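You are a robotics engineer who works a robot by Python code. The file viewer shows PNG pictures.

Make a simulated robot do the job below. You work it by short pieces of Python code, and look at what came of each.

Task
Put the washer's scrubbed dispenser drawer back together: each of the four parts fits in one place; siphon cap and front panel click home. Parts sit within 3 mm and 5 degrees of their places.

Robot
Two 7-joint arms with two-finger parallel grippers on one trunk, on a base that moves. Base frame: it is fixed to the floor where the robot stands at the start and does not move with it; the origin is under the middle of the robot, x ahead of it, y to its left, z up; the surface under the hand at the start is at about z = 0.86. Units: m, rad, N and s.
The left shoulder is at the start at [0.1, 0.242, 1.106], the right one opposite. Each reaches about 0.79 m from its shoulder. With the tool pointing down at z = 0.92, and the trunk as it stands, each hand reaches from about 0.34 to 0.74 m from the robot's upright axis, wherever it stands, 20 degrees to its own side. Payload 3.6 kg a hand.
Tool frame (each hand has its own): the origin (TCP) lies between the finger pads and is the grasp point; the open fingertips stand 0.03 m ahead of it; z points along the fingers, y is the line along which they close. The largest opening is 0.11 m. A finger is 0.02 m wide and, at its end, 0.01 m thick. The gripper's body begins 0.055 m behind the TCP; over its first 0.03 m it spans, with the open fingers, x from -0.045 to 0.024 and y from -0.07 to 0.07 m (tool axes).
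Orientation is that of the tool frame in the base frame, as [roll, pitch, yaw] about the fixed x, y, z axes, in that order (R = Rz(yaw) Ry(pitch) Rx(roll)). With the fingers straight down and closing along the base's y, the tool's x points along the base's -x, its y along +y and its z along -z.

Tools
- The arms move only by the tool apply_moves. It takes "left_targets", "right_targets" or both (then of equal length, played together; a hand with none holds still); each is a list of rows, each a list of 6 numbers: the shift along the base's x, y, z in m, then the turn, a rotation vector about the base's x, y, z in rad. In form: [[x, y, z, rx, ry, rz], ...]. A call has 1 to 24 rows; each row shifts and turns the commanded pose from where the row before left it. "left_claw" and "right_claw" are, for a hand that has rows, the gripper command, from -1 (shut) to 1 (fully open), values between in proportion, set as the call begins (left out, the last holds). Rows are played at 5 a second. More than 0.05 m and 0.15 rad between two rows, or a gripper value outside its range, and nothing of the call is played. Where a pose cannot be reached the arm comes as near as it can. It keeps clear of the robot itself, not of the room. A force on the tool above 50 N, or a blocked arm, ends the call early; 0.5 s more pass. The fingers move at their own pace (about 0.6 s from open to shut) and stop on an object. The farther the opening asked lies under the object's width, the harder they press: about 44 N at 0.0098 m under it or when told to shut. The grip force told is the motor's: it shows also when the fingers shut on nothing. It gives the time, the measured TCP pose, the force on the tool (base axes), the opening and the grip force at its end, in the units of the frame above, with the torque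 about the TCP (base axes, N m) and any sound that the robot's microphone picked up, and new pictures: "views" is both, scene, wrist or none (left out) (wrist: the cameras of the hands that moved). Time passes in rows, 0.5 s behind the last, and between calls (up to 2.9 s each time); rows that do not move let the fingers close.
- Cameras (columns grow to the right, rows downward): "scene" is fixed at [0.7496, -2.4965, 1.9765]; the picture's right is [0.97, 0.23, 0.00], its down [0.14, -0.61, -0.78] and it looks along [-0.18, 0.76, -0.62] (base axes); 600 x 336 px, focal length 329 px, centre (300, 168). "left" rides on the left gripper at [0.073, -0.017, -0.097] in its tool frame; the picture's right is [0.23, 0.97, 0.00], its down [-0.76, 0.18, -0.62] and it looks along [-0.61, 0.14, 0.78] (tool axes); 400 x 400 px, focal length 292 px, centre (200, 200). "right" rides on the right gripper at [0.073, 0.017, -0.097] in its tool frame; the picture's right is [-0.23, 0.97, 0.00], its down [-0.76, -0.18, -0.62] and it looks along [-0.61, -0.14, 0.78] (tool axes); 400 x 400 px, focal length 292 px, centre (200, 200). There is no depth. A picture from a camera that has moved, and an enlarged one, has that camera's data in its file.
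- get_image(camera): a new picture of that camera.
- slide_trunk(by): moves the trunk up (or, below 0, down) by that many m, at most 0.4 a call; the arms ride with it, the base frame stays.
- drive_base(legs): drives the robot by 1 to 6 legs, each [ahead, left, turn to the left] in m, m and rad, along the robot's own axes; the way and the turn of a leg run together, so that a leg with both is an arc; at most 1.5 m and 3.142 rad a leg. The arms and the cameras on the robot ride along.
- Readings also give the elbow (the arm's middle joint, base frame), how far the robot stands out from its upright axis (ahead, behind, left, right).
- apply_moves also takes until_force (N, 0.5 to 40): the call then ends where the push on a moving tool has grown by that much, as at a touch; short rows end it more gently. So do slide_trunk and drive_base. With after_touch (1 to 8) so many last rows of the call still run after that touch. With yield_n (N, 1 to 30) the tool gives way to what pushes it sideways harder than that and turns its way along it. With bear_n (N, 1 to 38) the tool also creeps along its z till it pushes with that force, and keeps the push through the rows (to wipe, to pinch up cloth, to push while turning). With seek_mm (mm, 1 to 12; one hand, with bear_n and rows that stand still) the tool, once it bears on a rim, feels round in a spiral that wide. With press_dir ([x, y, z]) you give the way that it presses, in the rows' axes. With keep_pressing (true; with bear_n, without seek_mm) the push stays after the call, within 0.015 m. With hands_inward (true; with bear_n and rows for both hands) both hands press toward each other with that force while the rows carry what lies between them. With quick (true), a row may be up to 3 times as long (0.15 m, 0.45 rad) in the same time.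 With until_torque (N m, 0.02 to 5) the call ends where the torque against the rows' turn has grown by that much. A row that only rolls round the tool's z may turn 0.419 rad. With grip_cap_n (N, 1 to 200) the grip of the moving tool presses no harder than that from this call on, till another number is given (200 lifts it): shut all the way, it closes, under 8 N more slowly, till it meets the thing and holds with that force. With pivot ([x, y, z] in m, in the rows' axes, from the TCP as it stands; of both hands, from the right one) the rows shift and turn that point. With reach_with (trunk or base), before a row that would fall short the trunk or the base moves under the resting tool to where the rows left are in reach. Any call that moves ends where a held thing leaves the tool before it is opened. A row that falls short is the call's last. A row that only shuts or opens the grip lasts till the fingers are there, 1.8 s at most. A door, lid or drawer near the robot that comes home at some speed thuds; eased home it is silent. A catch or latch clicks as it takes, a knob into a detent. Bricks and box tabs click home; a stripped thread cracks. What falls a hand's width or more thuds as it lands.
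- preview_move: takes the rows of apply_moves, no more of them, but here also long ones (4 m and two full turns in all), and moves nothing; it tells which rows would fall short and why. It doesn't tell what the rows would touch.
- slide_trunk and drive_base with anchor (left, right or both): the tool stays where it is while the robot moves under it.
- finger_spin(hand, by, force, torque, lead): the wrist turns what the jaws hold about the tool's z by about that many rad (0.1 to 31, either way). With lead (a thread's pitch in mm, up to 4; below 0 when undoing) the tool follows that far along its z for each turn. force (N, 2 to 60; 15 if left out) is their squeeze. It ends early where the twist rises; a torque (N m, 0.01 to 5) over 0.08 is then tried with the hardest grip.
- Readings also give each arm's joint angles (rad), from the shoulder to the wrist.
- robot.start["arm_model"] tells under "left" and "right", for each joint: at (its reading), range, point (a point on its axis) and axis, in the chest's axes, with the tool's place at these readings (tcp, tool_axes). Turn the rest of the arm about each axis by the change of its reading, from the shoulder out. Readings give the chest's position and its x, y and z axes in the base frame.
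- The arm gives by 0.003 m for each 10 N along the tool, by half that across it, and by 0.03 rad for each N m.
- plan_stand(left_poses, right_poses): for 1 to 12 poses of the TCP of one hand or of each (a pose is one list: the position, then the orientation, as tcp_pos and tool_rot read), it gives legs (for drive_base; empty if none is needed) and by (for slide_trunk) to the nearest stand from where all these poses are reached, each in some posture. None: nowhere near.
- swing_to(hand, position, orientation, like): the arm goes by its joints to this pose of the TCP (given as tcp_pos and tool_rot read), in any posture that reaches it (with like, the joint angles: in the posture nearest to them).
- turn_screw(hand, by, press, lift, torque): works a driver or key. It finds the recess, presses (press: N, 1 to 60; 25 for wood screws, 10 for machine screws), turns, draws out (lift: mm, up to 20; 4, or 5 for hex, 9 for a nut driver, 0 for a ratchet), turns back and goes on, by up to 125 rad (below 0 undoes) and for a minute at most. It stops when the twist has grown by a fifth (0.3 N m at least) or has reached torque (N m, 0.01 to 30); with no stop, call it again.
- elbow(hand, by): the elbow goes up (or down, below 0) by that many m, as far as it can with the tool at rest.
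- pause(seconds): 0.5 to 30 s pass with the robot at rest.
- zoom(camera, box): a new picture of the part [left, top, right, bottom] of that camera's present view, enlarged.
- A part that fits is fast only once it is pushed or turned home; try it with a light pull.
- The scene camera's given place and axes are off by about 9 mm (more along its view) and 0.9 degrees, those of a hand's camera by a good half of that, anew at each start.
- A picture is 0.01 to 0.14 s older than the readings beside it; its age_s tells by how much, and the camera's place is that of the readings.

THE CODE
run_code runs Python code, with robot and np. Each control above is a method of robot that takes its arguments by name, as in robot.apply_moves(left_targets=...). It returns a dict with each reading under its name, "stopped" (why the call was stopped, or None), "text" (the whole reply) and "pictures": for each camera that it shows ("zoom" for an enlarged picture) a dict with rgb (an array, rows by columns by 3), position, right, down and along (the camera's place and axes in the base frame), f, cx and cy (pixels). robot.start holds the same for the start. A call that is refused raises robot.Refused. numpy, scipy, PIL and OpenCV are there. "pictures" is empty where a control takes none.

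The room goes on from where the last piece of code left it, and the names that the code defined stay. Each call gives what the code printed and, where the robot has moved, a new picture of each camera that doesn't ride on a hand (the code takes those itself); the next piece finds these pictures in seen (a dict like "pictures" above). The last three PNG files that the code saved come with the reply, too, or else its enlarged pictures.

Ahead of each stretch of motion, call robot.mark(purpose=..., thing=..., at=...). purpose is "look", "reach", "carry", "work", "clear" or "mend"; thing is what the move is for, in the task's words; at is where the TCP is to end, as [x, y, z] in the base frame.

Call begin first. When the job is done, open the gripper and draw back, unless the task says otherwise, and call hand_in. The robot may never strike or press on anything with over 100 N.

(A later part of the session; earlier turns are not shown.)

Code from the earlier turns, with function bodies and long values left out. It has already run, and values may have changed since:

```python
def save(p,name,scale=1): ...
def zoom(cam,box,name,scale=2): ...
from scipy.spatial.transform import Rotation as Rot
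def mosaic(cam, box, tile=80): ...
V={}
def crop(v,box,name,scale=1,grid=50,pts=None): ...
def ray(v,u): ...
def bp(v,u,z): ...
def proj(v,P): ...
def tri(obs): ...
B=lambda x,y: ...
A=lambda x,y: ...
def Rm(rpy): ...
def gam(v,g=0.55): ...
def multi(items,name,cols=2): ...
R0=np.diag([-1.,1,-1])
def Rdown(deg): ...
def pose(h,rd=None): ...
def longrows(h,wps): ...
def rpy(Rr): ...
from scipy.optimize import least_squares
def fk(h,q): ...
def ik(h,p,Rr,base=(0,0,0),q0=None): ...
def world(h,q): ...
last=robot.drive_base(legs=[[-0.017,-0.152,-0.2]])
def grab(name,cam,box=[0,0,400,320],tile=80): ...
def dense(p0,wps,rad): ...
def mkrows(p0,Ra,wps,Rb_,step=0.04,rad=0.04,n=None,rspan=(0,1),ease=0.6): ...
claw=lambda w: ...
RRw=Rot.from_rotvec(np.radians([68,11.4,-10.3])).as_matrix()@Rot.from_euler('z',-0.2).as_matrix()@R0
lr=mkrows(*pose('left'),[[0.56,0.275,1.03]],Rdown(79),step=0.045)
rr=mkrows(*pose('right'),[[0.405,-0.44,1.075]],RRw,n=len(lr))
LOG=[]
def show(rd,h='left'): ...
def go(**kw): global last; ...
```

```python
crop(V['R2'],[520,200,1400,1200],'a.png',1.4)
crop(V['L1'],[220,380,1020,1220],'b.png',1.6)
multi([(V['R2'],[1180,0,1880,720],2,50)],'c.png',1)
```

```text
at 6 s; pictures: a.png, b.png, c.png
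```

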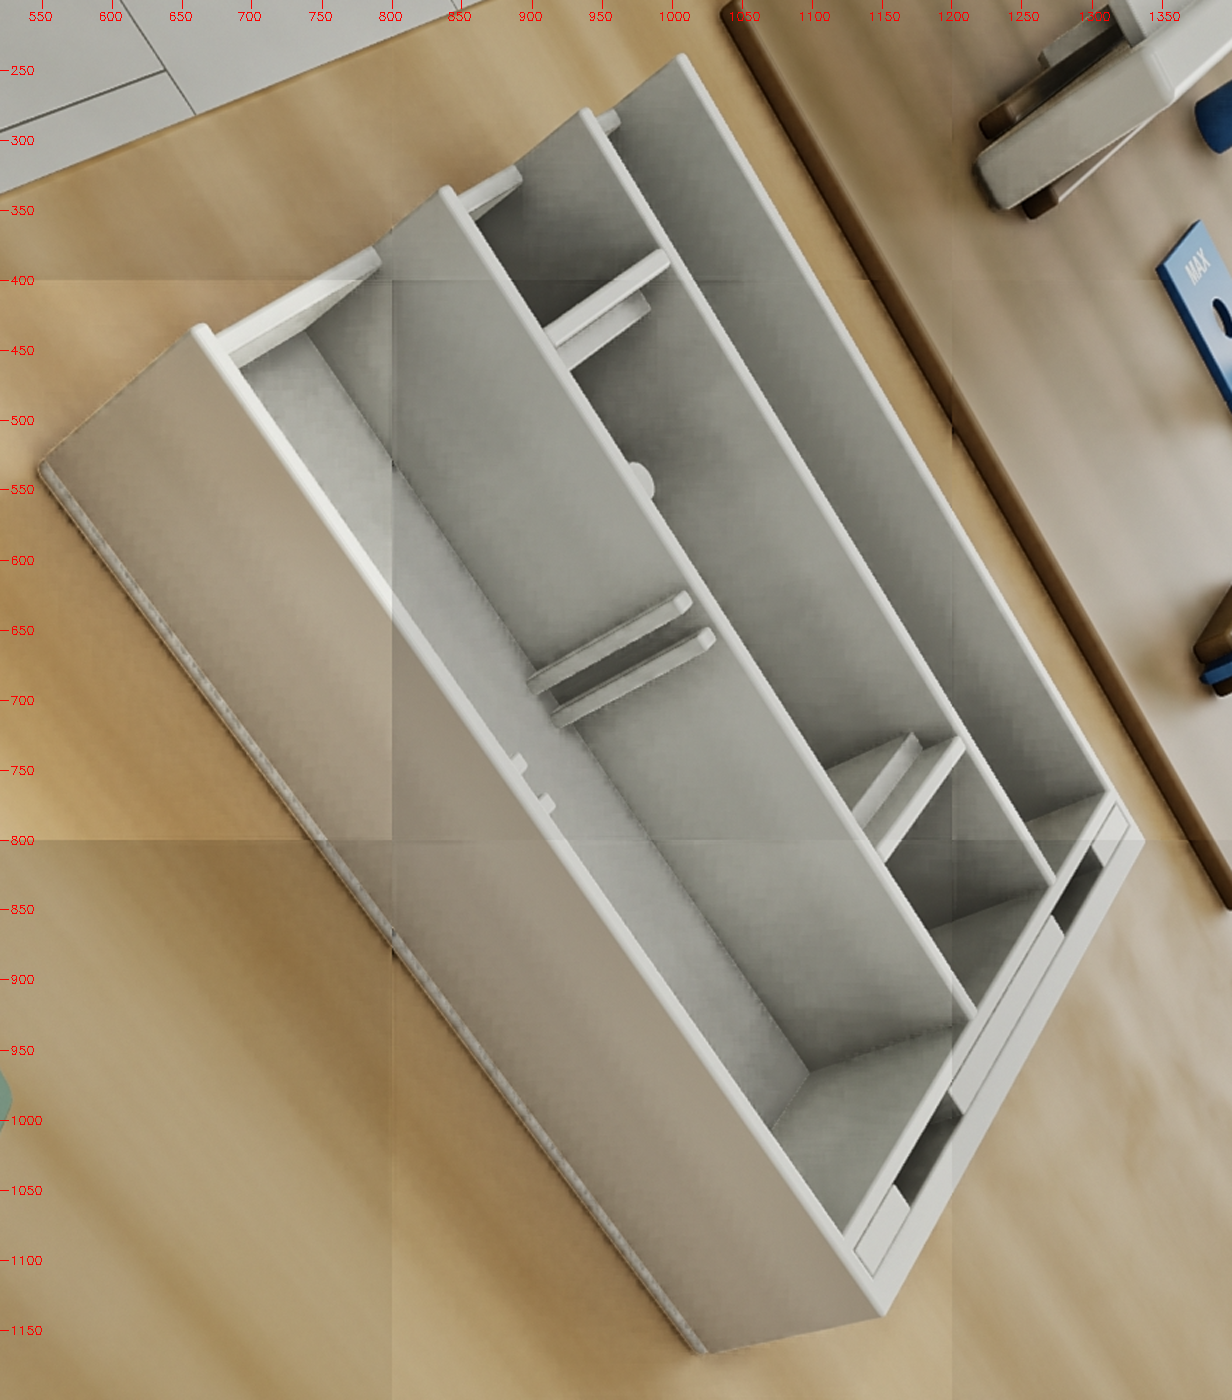

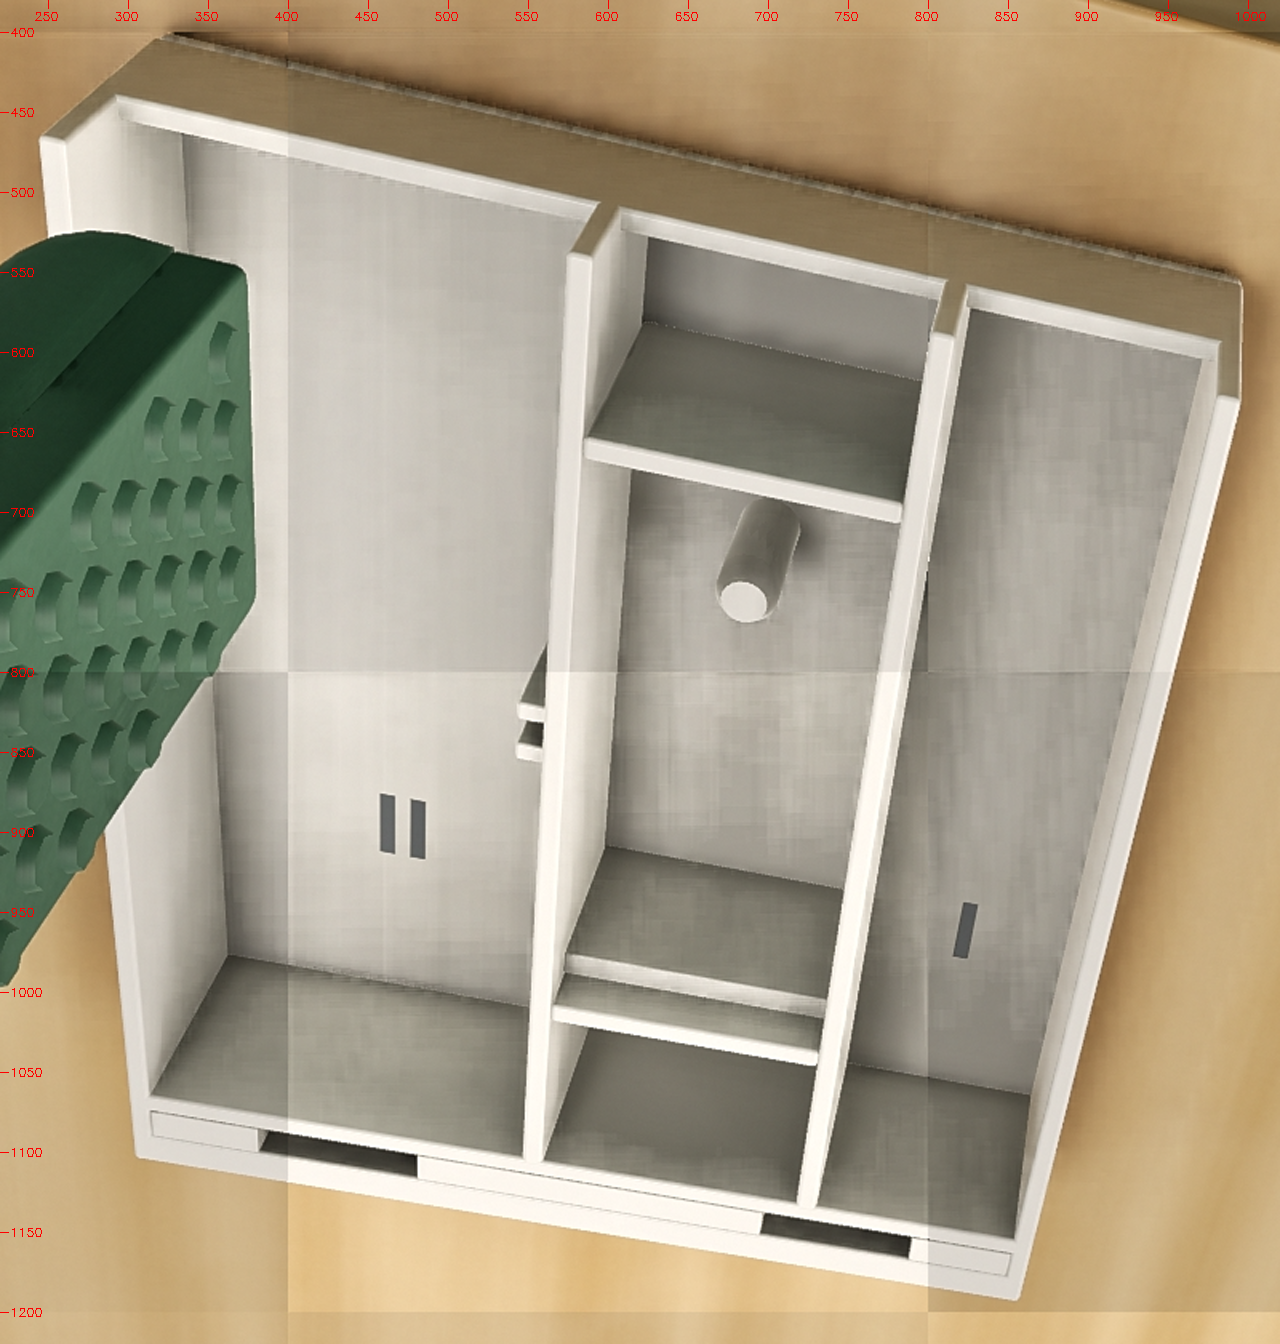

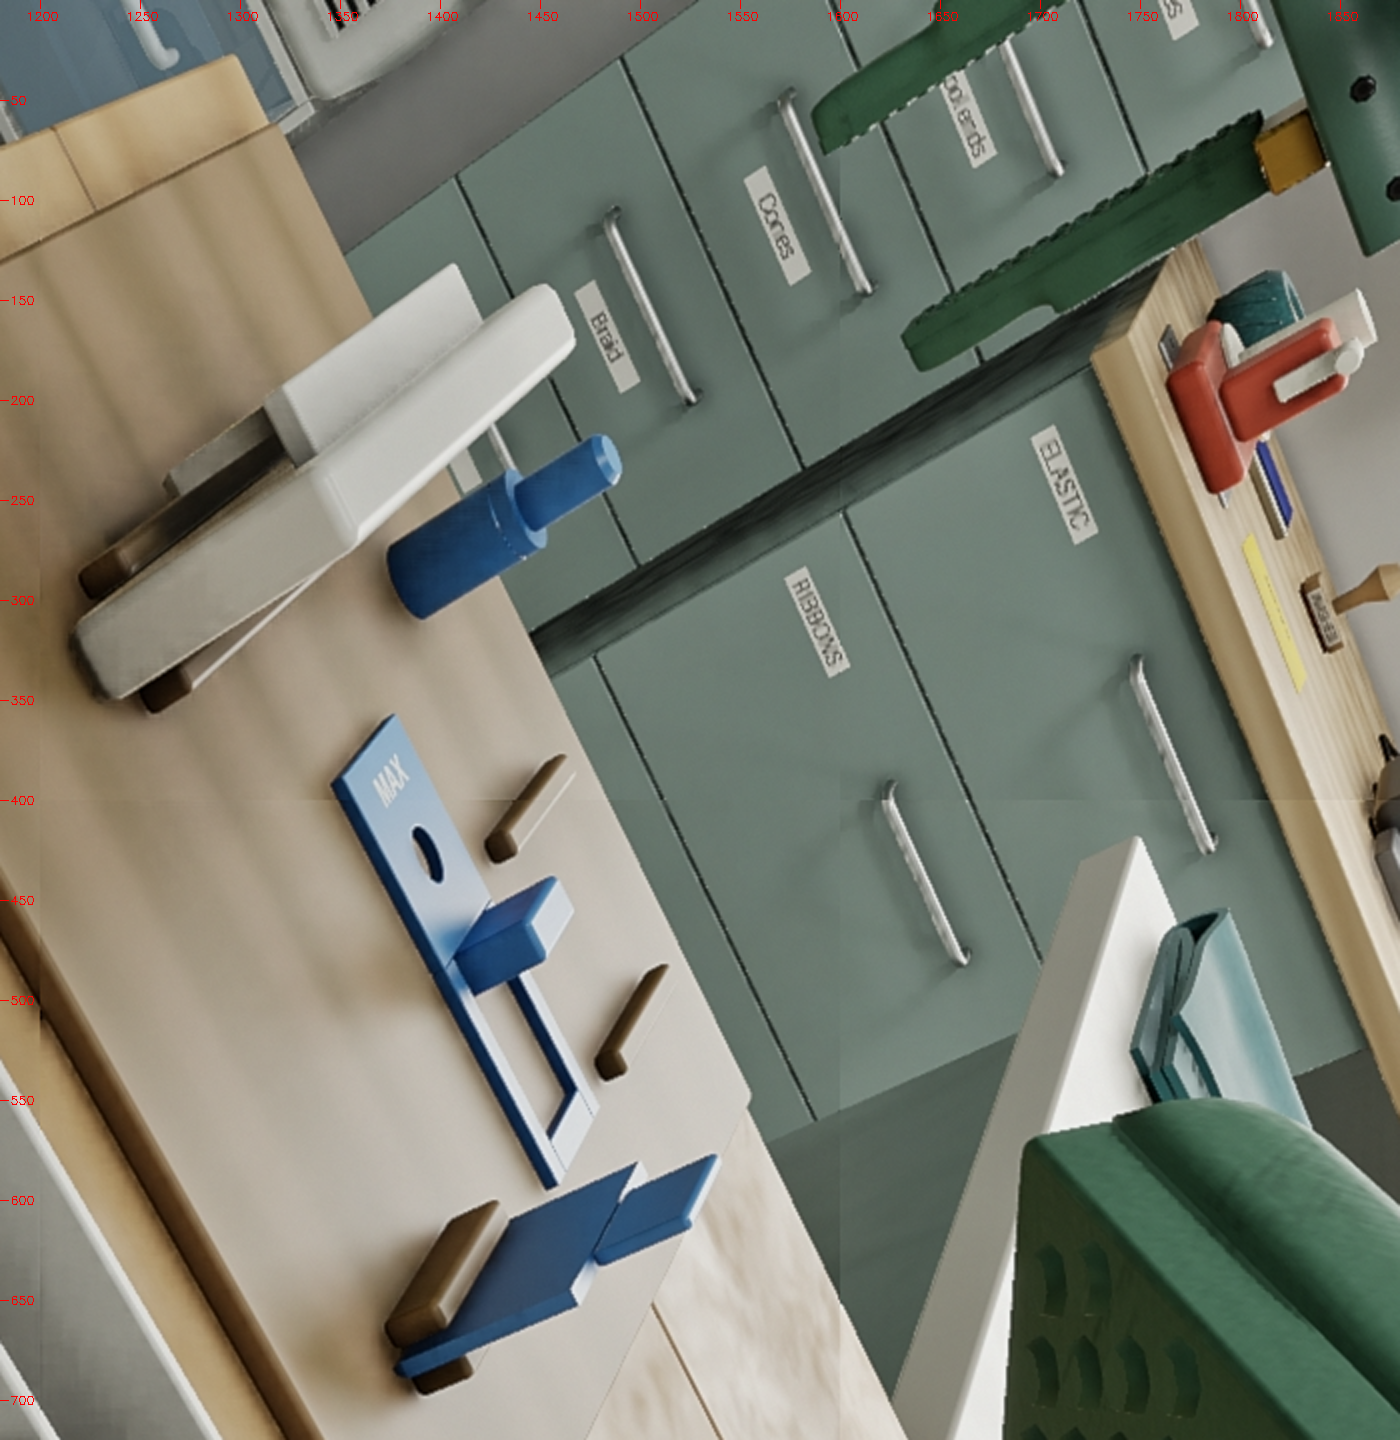

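```python
multi([(V['L2'],[700,380,1050,730],2,50),(V['L2'],[1550,200,1900,550],2,50),(V['L2'],[1080,420,1430,770],2,50),(V['L2'],[1100,700,1450,1050],2,50)],'a.png',2)
multi([(V['L1'],[1080,1120,1430,1470],2,50),(V['L1'],[1380,1120,1730,1470],2,50),(V['L1'],[1300,500,1650,850],2,50),(V['L2'],[650,0,1000,350],2,50)],'b.png',2)
multi([(V['R1'],[1500,150,1850,500],2,50),(V['R1'],[1530,800,1880,1150],2,50),(V['R1'],[1640,450,1990,800],2,50),(V['L0'],[450,350,800,700],2,50)],'c.png',2)
```

```text
at 6 s; pictures: a.png, b.png, c.png
```

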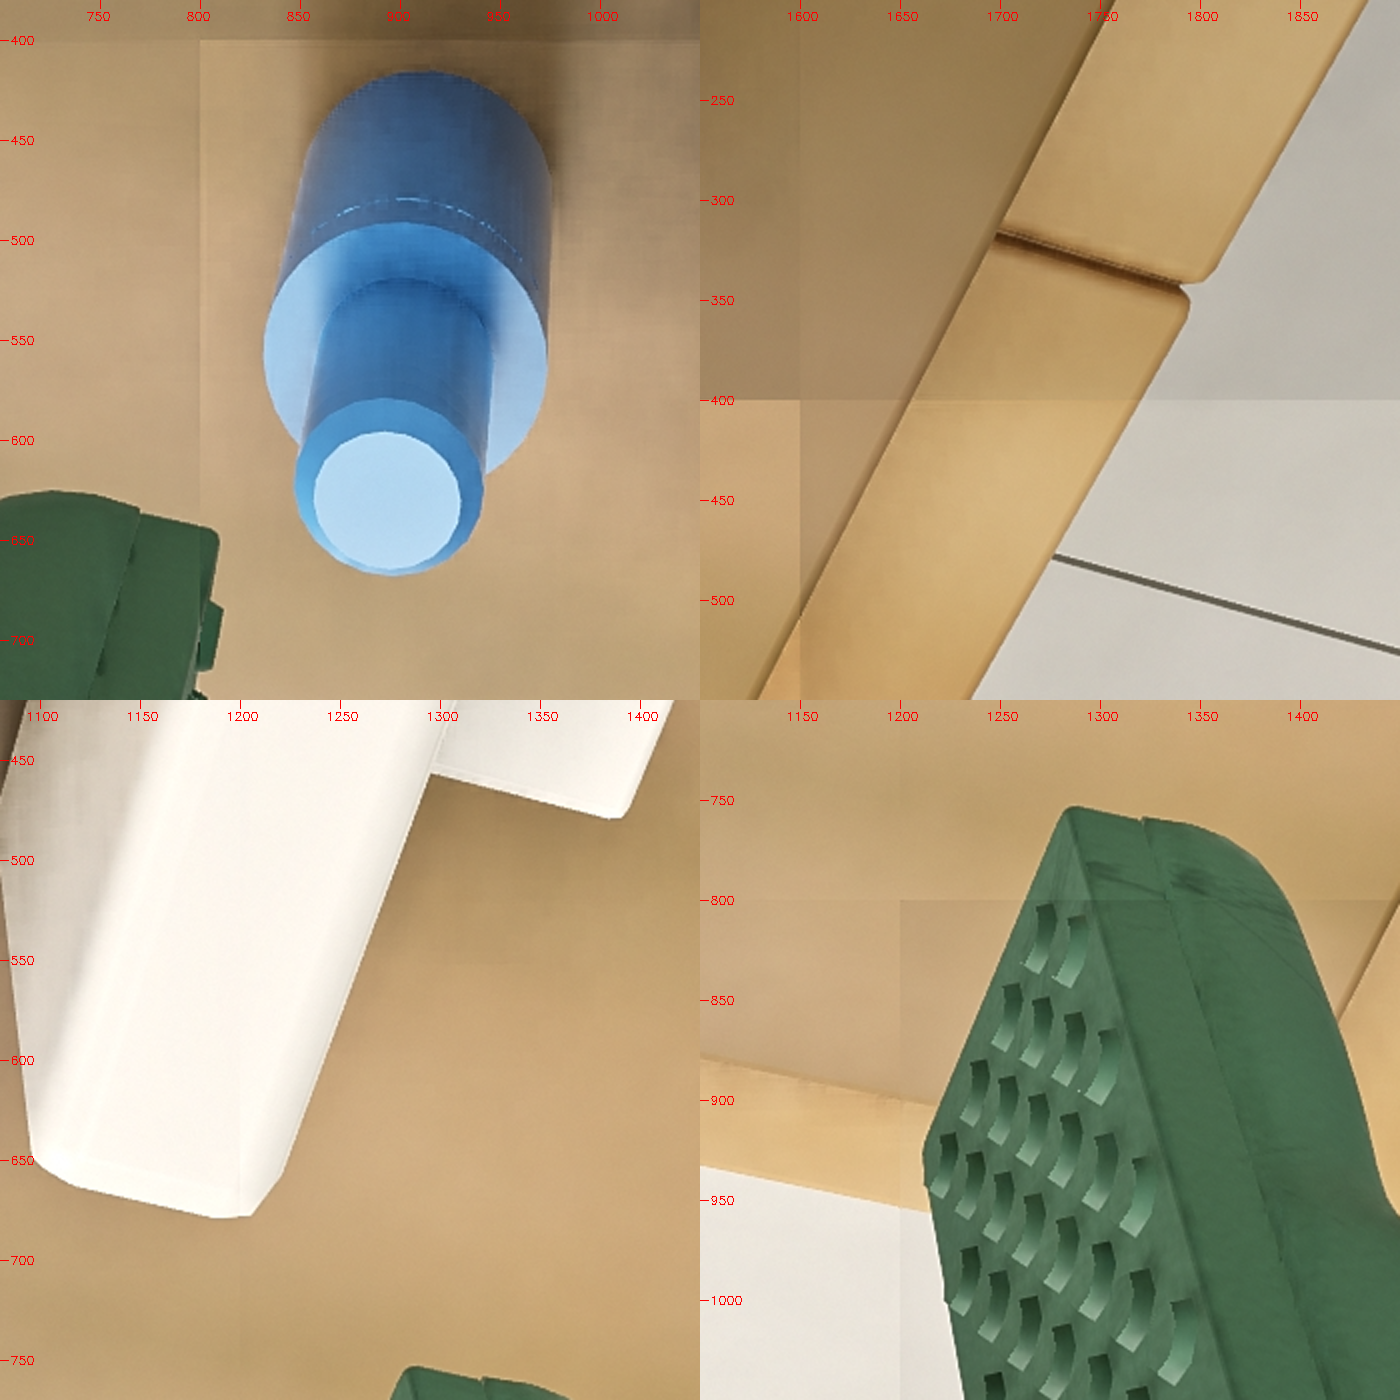

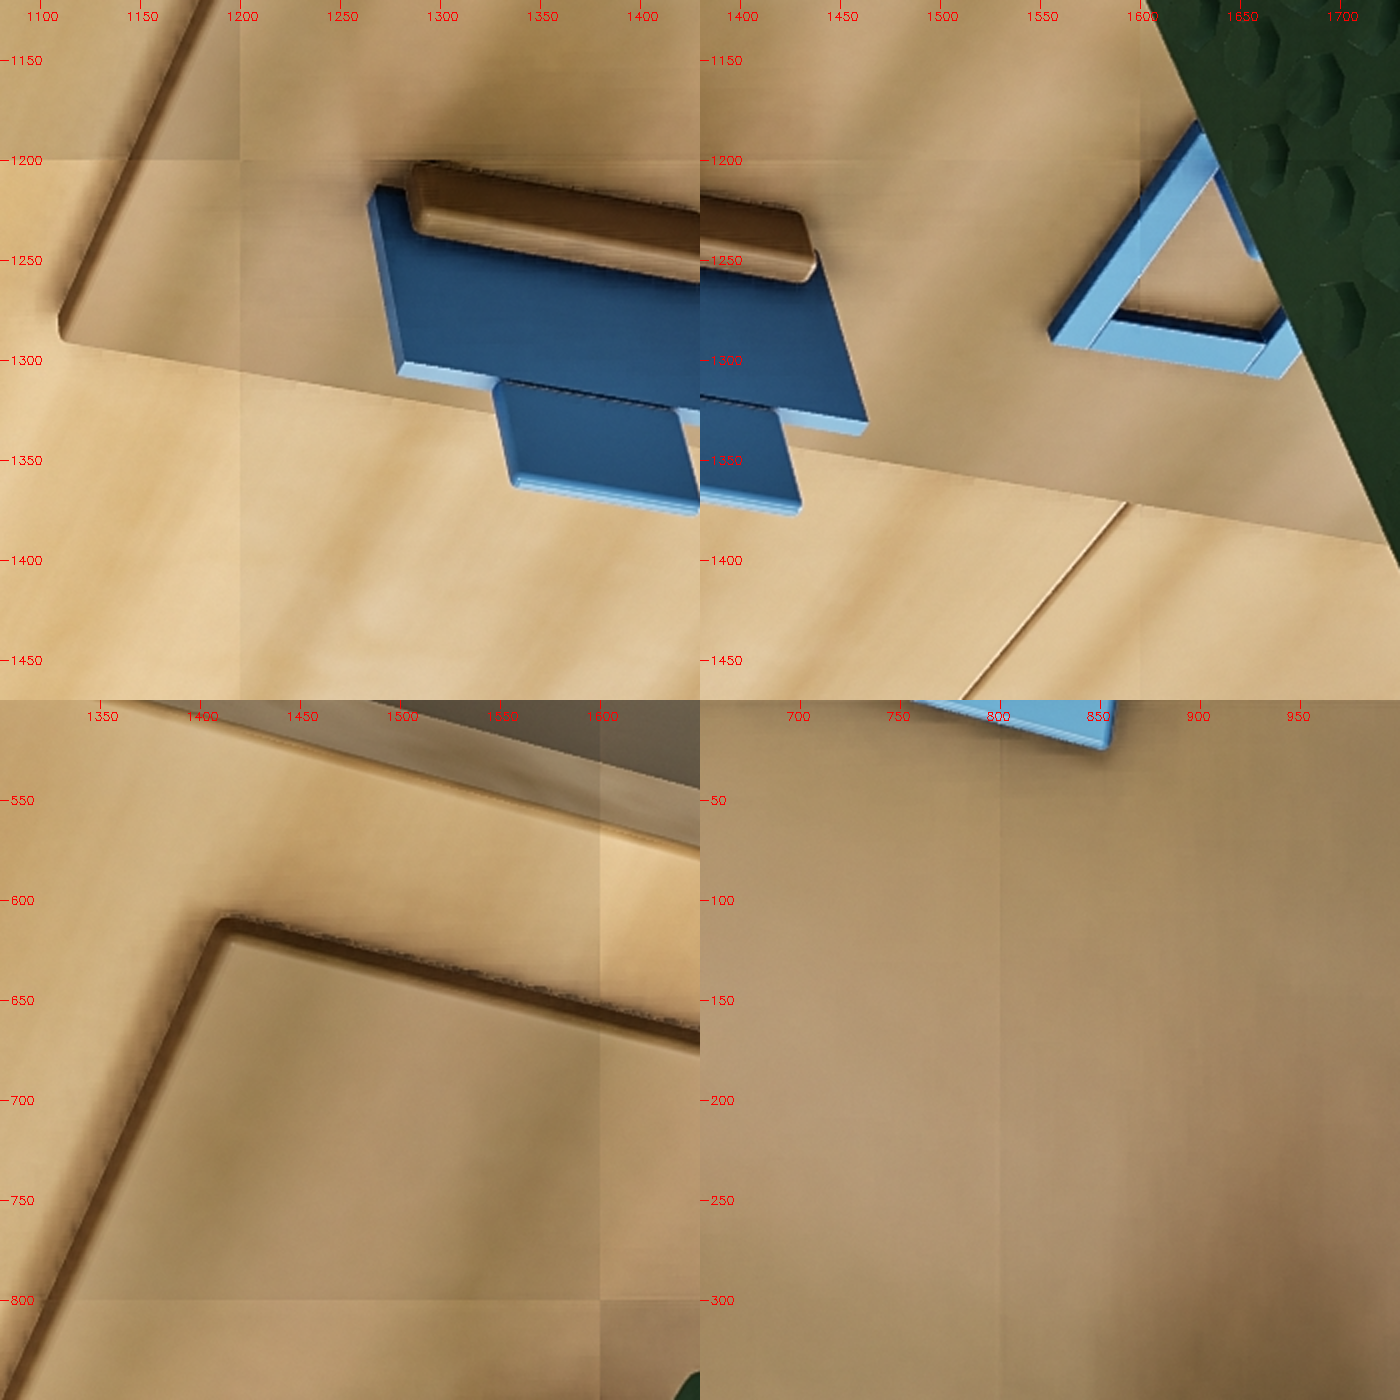

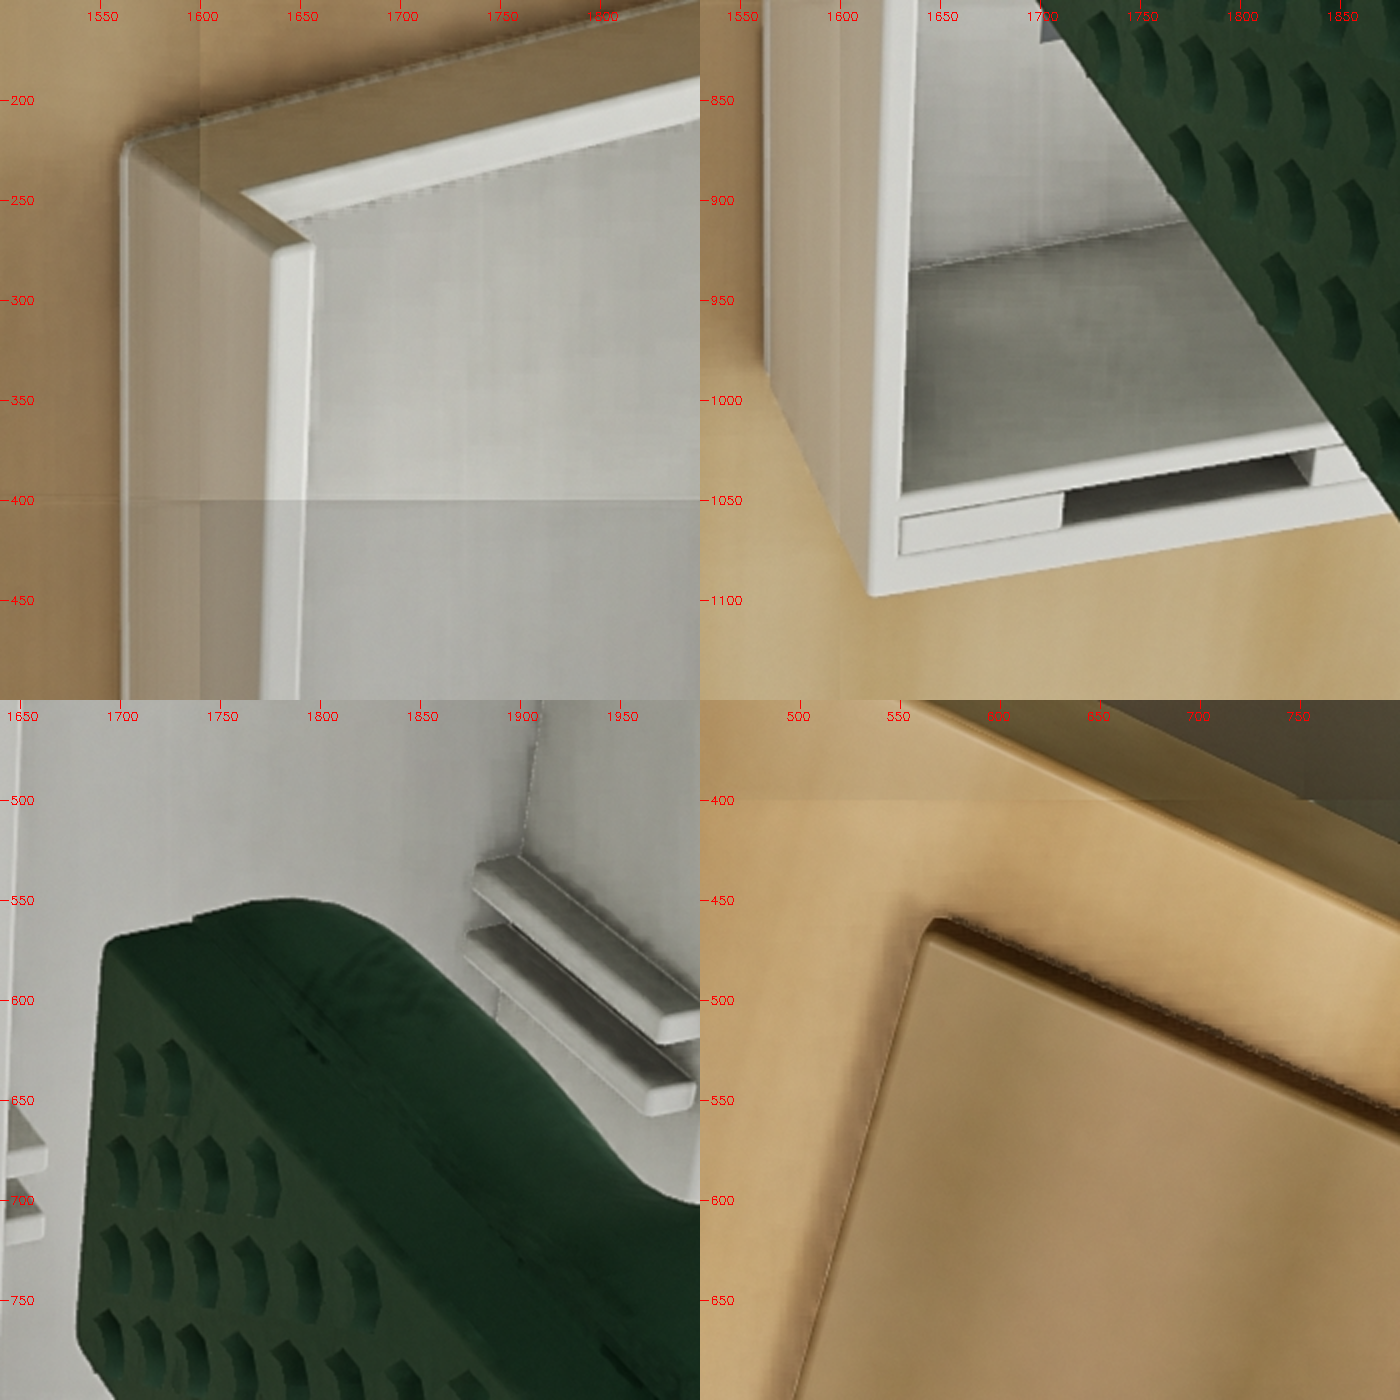

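```python
OBS=[]
def add(view,m,sig=1.5,**pts):
    for n,u in pts.items(): OBS.append((view,n,np.array(m(*u),float),sig))
M=lambda x0,y0,s,ox=0,oy=0:(lambda x,y:(x0+(x-ox)/s,y0+(y-oy)/s))
add('R0',B,d_nr=(44,147),d_nl=(1202,98),d_fl=(1109,1098),d_fr=(327,1118),sR_nl=(558,1068),sR_fl=(560,1089),sL_nr=(864,1061),sL_fr=(864,1081),sL_fl=(1002,1078),bR_n=(330,1074),bR_f=(335,1095),bL_n=(1095,1054),bL_f=(1093,1076),pipe=(746,472),m1=(472.5,787),m2=(499,786),m3=(990,771),rR_n=(224,632),rR_f=(234,671),rL_n=(578,620),rL_f=(583,660),cn_nr=(579,322),cn_fr=(581,341),cn_nl=(882,311),cn_fl=(882,330),cf_nr=(650,902),cf_fr=(652,915),cf_nl=(890,895),cf_fl=(890,908),ledge_nr=(649,854),ledge_nl=(888,848))
add('L1',M(220,380,1.6),d_nr=(39,137),d_nl=(1241,400),d_fl=(1019,1301),d_fr=(136,1157),sR_nl=(418,1155),sR_fl=(417,1178),sL_nr=(763,1212),sL_fr=(760,1234),sL_nl=(912,1237),sL_fl=(909,1258),sR_fr=(258,1151),bR_n=(150,1110),bR_f=(152,1134),bL_n=(1011,1254),bL_f=(1006,1276),pipe=(743,602),m1=(387.5,823.5),m2=(418,829),m3=(965,930),rL_n=(531,713),rL_f=(529,752),cn_nr=(586,436),cn_fr=(585,455),cn_nl=(902,504),cn_fl=(900,523),cf_nr=(554,1005),cf_fr=(553,1019),cf_nl=(818,1051),cf_fl=(816,1065),ledge_nr=(566,954))
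add('R2',M(520,200,1.4),d_nr=(191,327),d_nl=(686,53),d_fl=(1145,841),d_fr=(885,1317),sR_nl=(949,1091),sR_fl=(963,1114),sR_nr=(894,1182),sR_fr=(910,1207),sL_nr=(1052,915),sL_fr=(1064,936),sL_nl=(1093,846),sL_fl=(1104,867),bR_n=(855,1250),bR_f=(873,1277),bL_n=(1118,803),bL_f=(1130,825),rL_n=(683,600),rL_f=(706,637),cn_nl=(661,249),cn_fl=(671,263),cf_nl=(958,735),cf_fl=(966,748),ledge_nl=(912,733))
add('R2',M(520,200,1.4),sig=3,rR_n=(515,764),rR_f=(543,804))
add('R1',M(1500,150,2),d_nr=(272,250))
add('R1',M(1530,800,2,700),d_fr=(869,597),bR_n=(900,518),bR_f=(899,556),sR_nr=(1063,492),sR_fr=(1061,527),sR_nl=(1316,449),sR_fl=(1311,485))
add('R1',M(1640,450,2,0,700),rL_f=(670,1098))
C=M(1180,0,2)
add('L0',A,v_nr=(106,654),v_fr=(104,664),v_nl=(368,731),v_fl=(365,741),i_fr=(559,706),i_fl=(712,752),i_hole=(745,545),cap=(1132,666),i_mr=(633,571),v_bnr=(150,543))
add('L1',M(1080,1120,2),v_nr=(404,361),v_fr=(398,375),v_bnr=(376,185))
add('L1',M(1380,1120,2,700),v_nl=(868,421),v_fl=(861,436),i_fr=(1053,343),i_fl=(1281,379))
add('R2',C,v_nr=(571,1290),v_fr=(577,1305),v_nl=(637,1162),v_fl=(643,1175),i_fr=(558,1185),i_fl=(599,1108),i_nl=(394,713),i_hole=(428,854),cap=(608,459),i_mr=(442,966),v_bnr=(396,1362))
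add('R0',M(1500,500,1.4),v_nr=(455,912),v_fr=(450,927),v_bnr=(373,772))
add('L2',M(650,0,2,700,700),i_nl=(1108,749)); add('L2',M(700,380,2),cap=(387,500))
add('L0',A,sig=4,seam=(1211,14)); add('L2',M(1550,200,2,700),sig=4,seam=(1182,286)); add('R2',C,sig=4,seam=(52,127))
add('L0',M(450,350,2,700,700),sig=3,bd_nr=(922,936)); add('L1',M(1300,500,2,0,700),sig=3,bd_nr=(226,936))
add('L1',M(1080,1120,2),sig=2,bd_fr=(61,341)); add('R0',M(1500,500,1.4),sig=2,bd_fr=(97,967)); add('L0',M(0,500,1.4),sig=2,bd_fr=(509,954))
add('L0',A,sig=3,p_ledge_nl=(1141,448)); add('L2',M(1080,420,2,0,700),sig=3,p_ledge_nl=(623,821)); add('R2',C,sig=3,p_ledge_nl=(456,262))
# finger obs: (cam, width, sign y, sign x, px)
FO=[('left',.11,-1,1,M(0,500,1.4)(523,66)),('left',.11,-1,-1,M(0,500,1.4)(532,360)),('left',.11,1,1,M(1500,780,1.4,700)(908,76)),('left',.11,1,-1,M(1500,780,1.4,700)(767,302)),
('left',.04,-1,1,M(700,380,2)(220,530)),('left',.04,1,1,M(1100,700,2,700,700)(1067,805)),('left',.04,1,-1,M(1100,700,2,700,700)(921,1152)),
('right',.11,-1,1,M(50,780,1.4)(550,63)),('right',.11,-1,-1,M(50,780,1.4)(671,286)),('right',.11,1,1,M(1500,500,1.4,700)(970,97)),('right',.11,1,-1,M(1500,500,1.4,700)(949,382))]
XO=[('R2','L2',.04,-1,1,C(902,337)),('R2','L2',.04,1,1,C(823,153))]
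ZG=[['d_nr','d_nl','d_fl','d_fr','sR_nl','sR_fl','sR_nr','sR_fr','sL_nr','sL_fr','sL_nl','sL_fl','bR_n','bR_f','bL_n','bL_f'],['m1','m2','m3'],['rR_n','rR_f','rL_n','rL_f'],['v_nr','v_fr','v_nl','v_fl'],['i_fr','i_fl','i_nl','i_hole','i_mr'],['bd_nr','bd_fr','v_bnr'],['ledge_nr','ledge_nl']]
def orth(Mx): u,_,vt=np.linalg.svd(Mx); return u@vt
NOM={'left':(np.array([0.0725,-0.0168,-0.0975]),orth(np.array([[0.2274,0.9738,0],[-0.7615,0.178,-0.623],[-0.6067,0.142,0.7821]]).T)),'right':(np.array([0.0725,0.0168,-0.0975]),orth(np.array([[-0.2274,0.9738,0],[-0.7615,-0.178,-0.623],[-0.6067,-0.142,0.7821]]).T))}
ex=lambda w:Rot.from_rotvec(w).as_matrix(); lg=lambda Mx:Rot.from_matrix(Mx).as_rotvec()
def toolest(v):
    Rc=orth(np.array([v[k] for k in('right','down','along')]).T); R2_=Rc@NOM[v['cam']][1].T; p2=v['position']-R2_@NOM[v['cam']][0]
    R1_=Rm(v['rot']); return (v['tcp']+p2)/2, ex(lg(R2_@R1_.T)/2)@R1_
def BA(verbose=True):
    global PT,MT,W,FG,TP
    views=sorted({o[0] for o in OBS}|{x[1] for x in XO}|{x[0] for x in XO}); names=sorted({o[1] for o in OBS})
    names=[n for n in names if sum(o[1]==n for o in OBS)>1]; ob=[o for o in OBS if o[1] in names]
    T0={k:toolest(V[k]) for k in views}
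    P0=np.array([tri([(V[o[0]],o[2]) for o in ob if o[1]==n])[0] for n in names]); ix={n:i for i,n in enumerate(names)}
    grp={k:([ix[o[1]] for o in ob if o[0]==k],np.array([o[2] for o in ob if o[0]==k]).reshape(-1,2),np.array([o[3] for o in ob if o[0]==k])) for k in views}
    nv=len(views)
    def unpack(x):
        mt={h:(NOM[h][0]+x[6*i:6*i+3],ex(x[6*i+3:6*i+6])@NOM[h][1]) for i,h in enumerate(('left','right'))}
        fg=x[12:17]; w={};tp={}
        for j,k in enumerate(views):
            d=x[17+6*j:23+6*j]; p=T0[k][0]+d[:3];Rr=ex(d[3:])@T0[k][1]; tp[k]=(p,Rr); m=mt[V[k]['cam']]; Rc=Rr@m[1]
            w[k]=dict(V[k],position=p+Rr@m[0],right=Rc[:,0],down=Rc[:,1],along=Rc[:,2],tp=p,tR=Rr)
        return mt,fg,w,tp,x[17+6*nv:].reshape(-1,3)
    fpt=lambda fg,wd,sy,sx:np.array([fg[0]+sx*(0.01+fg[1]),sy*(wd/2*(1+fg[4])+fg[2]),0.03+fg[3]])
    def f(x,rep=False):
        mt,fg,w,tp,P=unpack(x); res=[x[:12]/np.tile([.004]*3+[.008]*3,2),fg/[.0005,.002,.003,.003,.1],x[17:17+6*nv]/np.tile([.0005]*3+[.0012]*3,nv)]
        for k in views:
            i,u,sg=grp[k]
            if len(i)==0: continue
            e=proj(w[k],P[i])-u; res.append((e/sg[:,None]).ravel())
            if rep: print(k,'rms',np.sqrt((e**2).mean()).round(2),[(names[a],b.round(1)) for a,b in zip(i,e) if np.abs(b).max()>3], 'dpose',(x[17+6*views.index(k):23+6*views.index(k)]*1000).round(1))
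        for h,wd,sy,sx,u in FO:
            X=mt[h][1].T@(fpt(fg,wd,sy,sx)-mt[h][0]); e=1000+1461.3*X[:2]/X[2]-u; res.append(e/2.5)
            if rep and np.abs(e).max()>3: print('f',h,wd,sy,sx,e.round(1))
        for k,k2,wd,sy,sx,u in XO:
            e=proj(w[k],tp[k2][0]+tp[k2][1]@fpt(fg,wd,sy,sx))-u; res.append(e/2.5)
            if rep: print('x',e.round(1))
        for g in ZG:
            z=P[[ix[n] for n in g if n in ix],2]; res.append((z-z.mean())/0.0003)
        return np.concatenate(res)
    so=least_squares(f,np.r_[np.zeros(17+6*nv),P0.ravel()],x_scale=0.001,loss='soft_l1',f_scale=2.5,max_nfev=30)
    MT,FG,W,TP,P=unpack(so.x); PT=dict(zip(names,P))
    if verbose:
        f(so.x,True); sd=np.sqrt(np.diag(np.linalg.inv(so.jac.T@so.jac)))
        print('mount',(so.x[:12]*1000).round(1),'\nsd',(sd[:12]*1000).round(1),'\nfinger',FG,sd[12:17],'cost',so.cost)
BA()
for n,p in PT.items(): print(n,p)
```

```text
L0 rms 0.76 [] dpose [-0.   0.1 -0.   0.   0.   0.4]
L1 rms 0.43 [] dpose [ 0.6 -0.  -0.1 -0.3 -0.4 -0.3]
L2 rms 0.7 [] dpose [-0.1 -0.  -0.   0.   0.2 -0.1]
R0 rms 0.36 [] dpose [-0.2  0.4  0.3  0.5  0.1  1. ]
R1 rms 0.39 [] dpose [-0.2 -0.9 -0.  -1.1 -0.  -0.8]
R2 rms 0.74 [('seam', array([-1.7,  3.4]))] dpose [-0.1  0.3 -0.1  0.4  0.3 -0.1]
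x [-0.2 -0.9]
x [1.4 1.2]
mount [ -6.1  -0.6  13.8   4.5 -15.5  -8.5  -3.5  -4.7  10.    8.5  -3.3  -3. ] 
sd [0.6 0.3 1.  1.5 1.7 1.3 0.6 0.3 1.  1.4 1.6 1.3] 
finger [-0.0001 -0.0002  0.0008 -0.001   0.0049] [0.0004 0.0001 0.0002 0.0011 0.0086] cost 29.348002242534974
bL_f [ 0.5986 -0.1145  0.9098]
bL_n [ 0.592  -0.1133  0.9098]
bR_f [ 0.5669 -0.2842  0.9097]
bR_n [ 0.5603 -0.2828  0.9097]
bd_fr [ 0.7007 -0.0151  0.8697]
bd_nr [0.4097 0.0433 0.8697]
cap [0.5766 0.2944 0.9256]
cf_fl [ 0.542  -0.1501  0.9094]
cf_fr [ 0.5325 -0.1992  0.9099]
cf_nl [ 0.5386 -0.1494  0.9094]
cf_nr [ 0.5301 -0.199   0.9086]
cn_fl [ 0.4238 -0.1279  0.9095]
cn_fr [ 0.4147 -0.1776  0.9084]
cn_nl [ 0.4206 -0.1274  0.9093]
cn_nr [ 0.4119 -0.1772  0.9075]
d_fl [ 0.6061 -0.1119  0.9096]
d_fr [ 0.5732 -0.289   0.9096]
d_nl [ 0.3999 -0.0733  0.9097]
d_nr [ 0.3668 -0.2502  0.9096]
i_fl [0.6979 0.2111 0.8721]
i_fr [0.689  0.1622 0.8721]
i_hole [0.6103 0.2011 0.8721]
i_mr [0.6273 0.1729 0.8721]
i_nl [0.5848 0.2304 0.8721]
ledge_nl [ 0.5338 -0.1486  0.8996]
ledge_nr [ 0.5244 -0.1982  0.8996]
m1 [ 0.5205 -0.2418  0.8648]
m2 [ 0.5216 -0.2358  0.8648]
m3 [ 0.5422 -0.1257  0.8648]
p_ledge_nl [0.5115 0.2725 0.9218]
pipe [ 0.4495 -0.1584  0.8928]
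rL_f [ 0.4728 -0.1956  0.9076]
rL_n [ 0.4645 -0.194   0.9076]
rR_f [ 0.4605 -0.2614  0.9075]
rR_n [ 0.4523 -0.2597  0.9075]
sL_fl [ 0.5945 -0.1347  0.9097]
sL_fr [ 0.5888 -0.1652  0.9097]
sL_nl [ 0.5884 -0.1336  0.9097]
sL_nr [ 0.5828 -0.1641  0.9096]
sR_fl [ 0.576  -0.2332  0.9097]
sR_fr [ 0.5703 -0.2638  0.9097]
sR_nl [ 0.57   -0.2319  0.9096]
sR_nr [ 0.5641 -0.2626  0.9097]
seam [0.4326 0.2692 0.8586]
v_bnr [0.6518 0.0407 0.8699]
v_fl [0.6697 0.1094 0.9119]
v_fr [0.6558 0.0396 0.912 ]
v_nl [0.6657 0.1097 0.9118]
v_nr [0.6518 0.0401 0.912 ]
at 6 s; pictures: none, as the robot has not moved
```

```python
def circ(c,r_,z,n=24): a=np.linspace(0,2*np.pi,n,endpoint=False); return np.stack([c[0]+r_*np.cos(a),c[1]+r_*np.sin(a),np.full(n,z)],1)
c=PT['cap']; m=M(700,380,2); w=W['L2']
def fitrz(w,c,us,r0,z0):
    so=least_squares(lambda x:[np.linalg.norm(bp(w,u,x[1])[:2]-c[:2])-x[0] for u in us],[r0,z0],x_scale=.001,gtol=1e-14); return so.x,so.fun
print('shoulder',fitrz(w,c,[m(264,355),m(405,222),m(547,365),m(500,465),m(297,440)],.01,.9))
print('chamfer',fitrz(w,c,[m(295,485),m(385,398),m(484,488),m(392,576)],.006,.92))
print('top',fitrz(w,c,[m(314,500),m(385,432),m(461,500),m(390,569)],.006,.92))
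print('stem base',bp(w,m(405,278),0.903)-c, 'base',bp(w,m(430,71),0.869)-c)
print('pipe top',fitrz(W['R0'],PT['pipe'],[B(724,472),B(746,452),B(768,472),B(746,492)],.004,.89))
print('pipe r',np.linalg.norm(bp(W['R0'],B(718,467),.889)-bp(W['R0'],B(775,467),.889))/2)
print('hole',fitrz(W['L0'],PT['i_hole'],[A(718,545),A(745,526),A(772,546),A(745,565)],.004,.87))
pts=np.r_[circ(c,.0102,.903),circ(c,.0102,.869),circ(c,.006,.9225)]
pp=np.r_[circ(PT['pipe'],.0065,.8645),circ(PT['pipe'],.0065,.889)]
multi([(W['L2'],[780,380,1030,700],2.4,50,proj(W['L2'],pts)),(W['R2'],[1350,190,1510,330],4,50,proj(W['R2'],pts)),(W['R0'],[880,500,1030,630],4,50,proj(W['R0'],pp)),(W['R2'],[900,480,1050,610],4,50,proj(W['R2'],circ(PT['pipe'],.005,.8928)))],'a.png')
```

```text
shoulder (array([0.0106, 0.9021]), array([-0.0001, -0.    ,  0.0001,  0.0001, -0.0001]))
chamfer (array([0.0065, 0.9239]), array([-0.0001, -0.    ,  0.0001,  0.    ]))
top (array([0.005 , 0.9259]), array([-0.0001, -0.    ,  0.0001,  0.    ]))
stem base [-0.0001 -0.0068 -0.0226] base [-0.0003 -0.0109 -0.0566]
pipe top (array([0.004 , 0.8929]), array([ 0.0001, -0.0001,  0.0001, -0.0001]))
pipe r 0.005324444733869406
hole (array([0.0075, 0.8722]), array([-0., -0.,  0., -0.]))
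at 6 s; pictures: a.png
```

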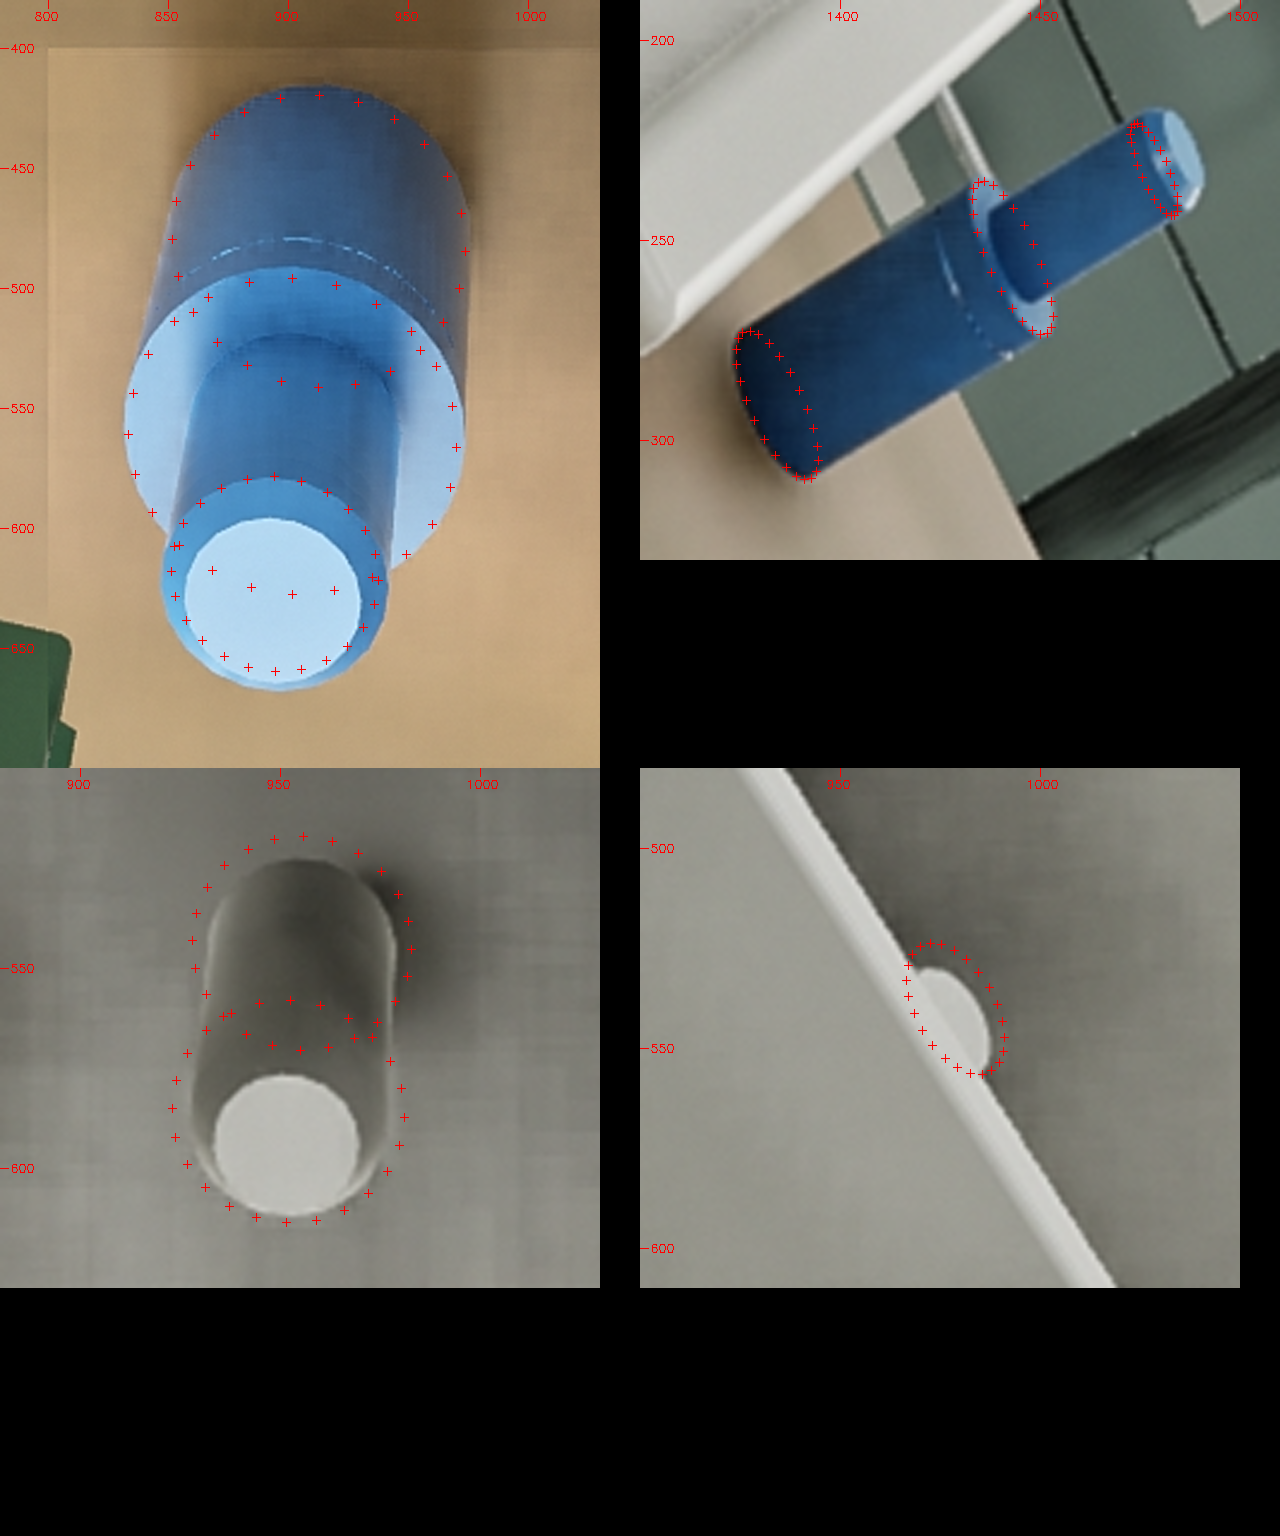

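```python
def fixview(name):
    v=V[name]; p,Rr=toolest(v); m=MT[v['cam']]; Rc=Rr@m[1]
    W[name]=dict(v,position=p+Rr@m[0],right=Rc[:,0],down=Rc[:,1],along=Rc[:,2],tp=p,tR=Rr); return W[name]
def rview(name,box,tile=80):
    v=mosaic('right',box,tile); w=dict(v); 
    for k in('position','right','down','along'): w[k]=W['R2'][k]
    V[name]=v;W[name]=w; return w
def est(h='left'):
    v=dict(robot.get_image(camera=h)['pictures'][h]); v.update(cam=h,tcp=np.array(last[h+'_tcp_pos']),rot=np.array(last[h+'_tool_rot'])); return toolest(v)
YD=-10.55
p,Rr=TP['L2']; print(p,lg(Rr@Rdown(79).T))
tgt=[PT['cap'][0],PT['cap'][1],0.934]
robot.mark(purpose='reach',thing='siphon cap',at=tgt)
rows=mkrows(p,Rr,[[tgt[0],tgt[1],0.985],tgt],Rdown(90+YD),step=0.025,rad=0.02,rspan=(0,0.6))
go(left_targets=rows,left_claw=claw(0.03))
grab('L3','left',[120,80,280,240]); w=fixview('L3'); print(w['tp'],lg(w['tR']@Rdown(90+YD).T))
wr=rview('R3',[250,0,330,80])
pts=np.r_[circ(c,.0105,.902),circ(c,.0105,.869),circ(c,.005,.9258)]
multi([(w,[0,0,800,800],1,50,proj(w,pts)),(wr,[0,0,400,400],2,50,proj(wr,pts))],'a.png')
```

```text
[0.5606 0.2746 1.0294] [-0.0024  0.006  -0.0041]
t 8.1 stopped None pos [0.5754, 0.2955, 0.9337] rot [-3.14, 0.002, -1.75] F [-0.3, -0.2, 0.1] M [-0.02, 0.0, 0.03] w 0.03 grip 0.0
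   left joints allow a turn about the tool's z of : [0.873, -5.411]
L3 cam in tool [ 0.0728 -0.018  -0.0975] [0.226  0.9741 0.001 ] [-0.6077  0.1401  0.7819]
[0.5761 0.2953 0.9337] [ 0.002  -0.0025  0.0041]
at 8 s; pictures: scene, a.png
```

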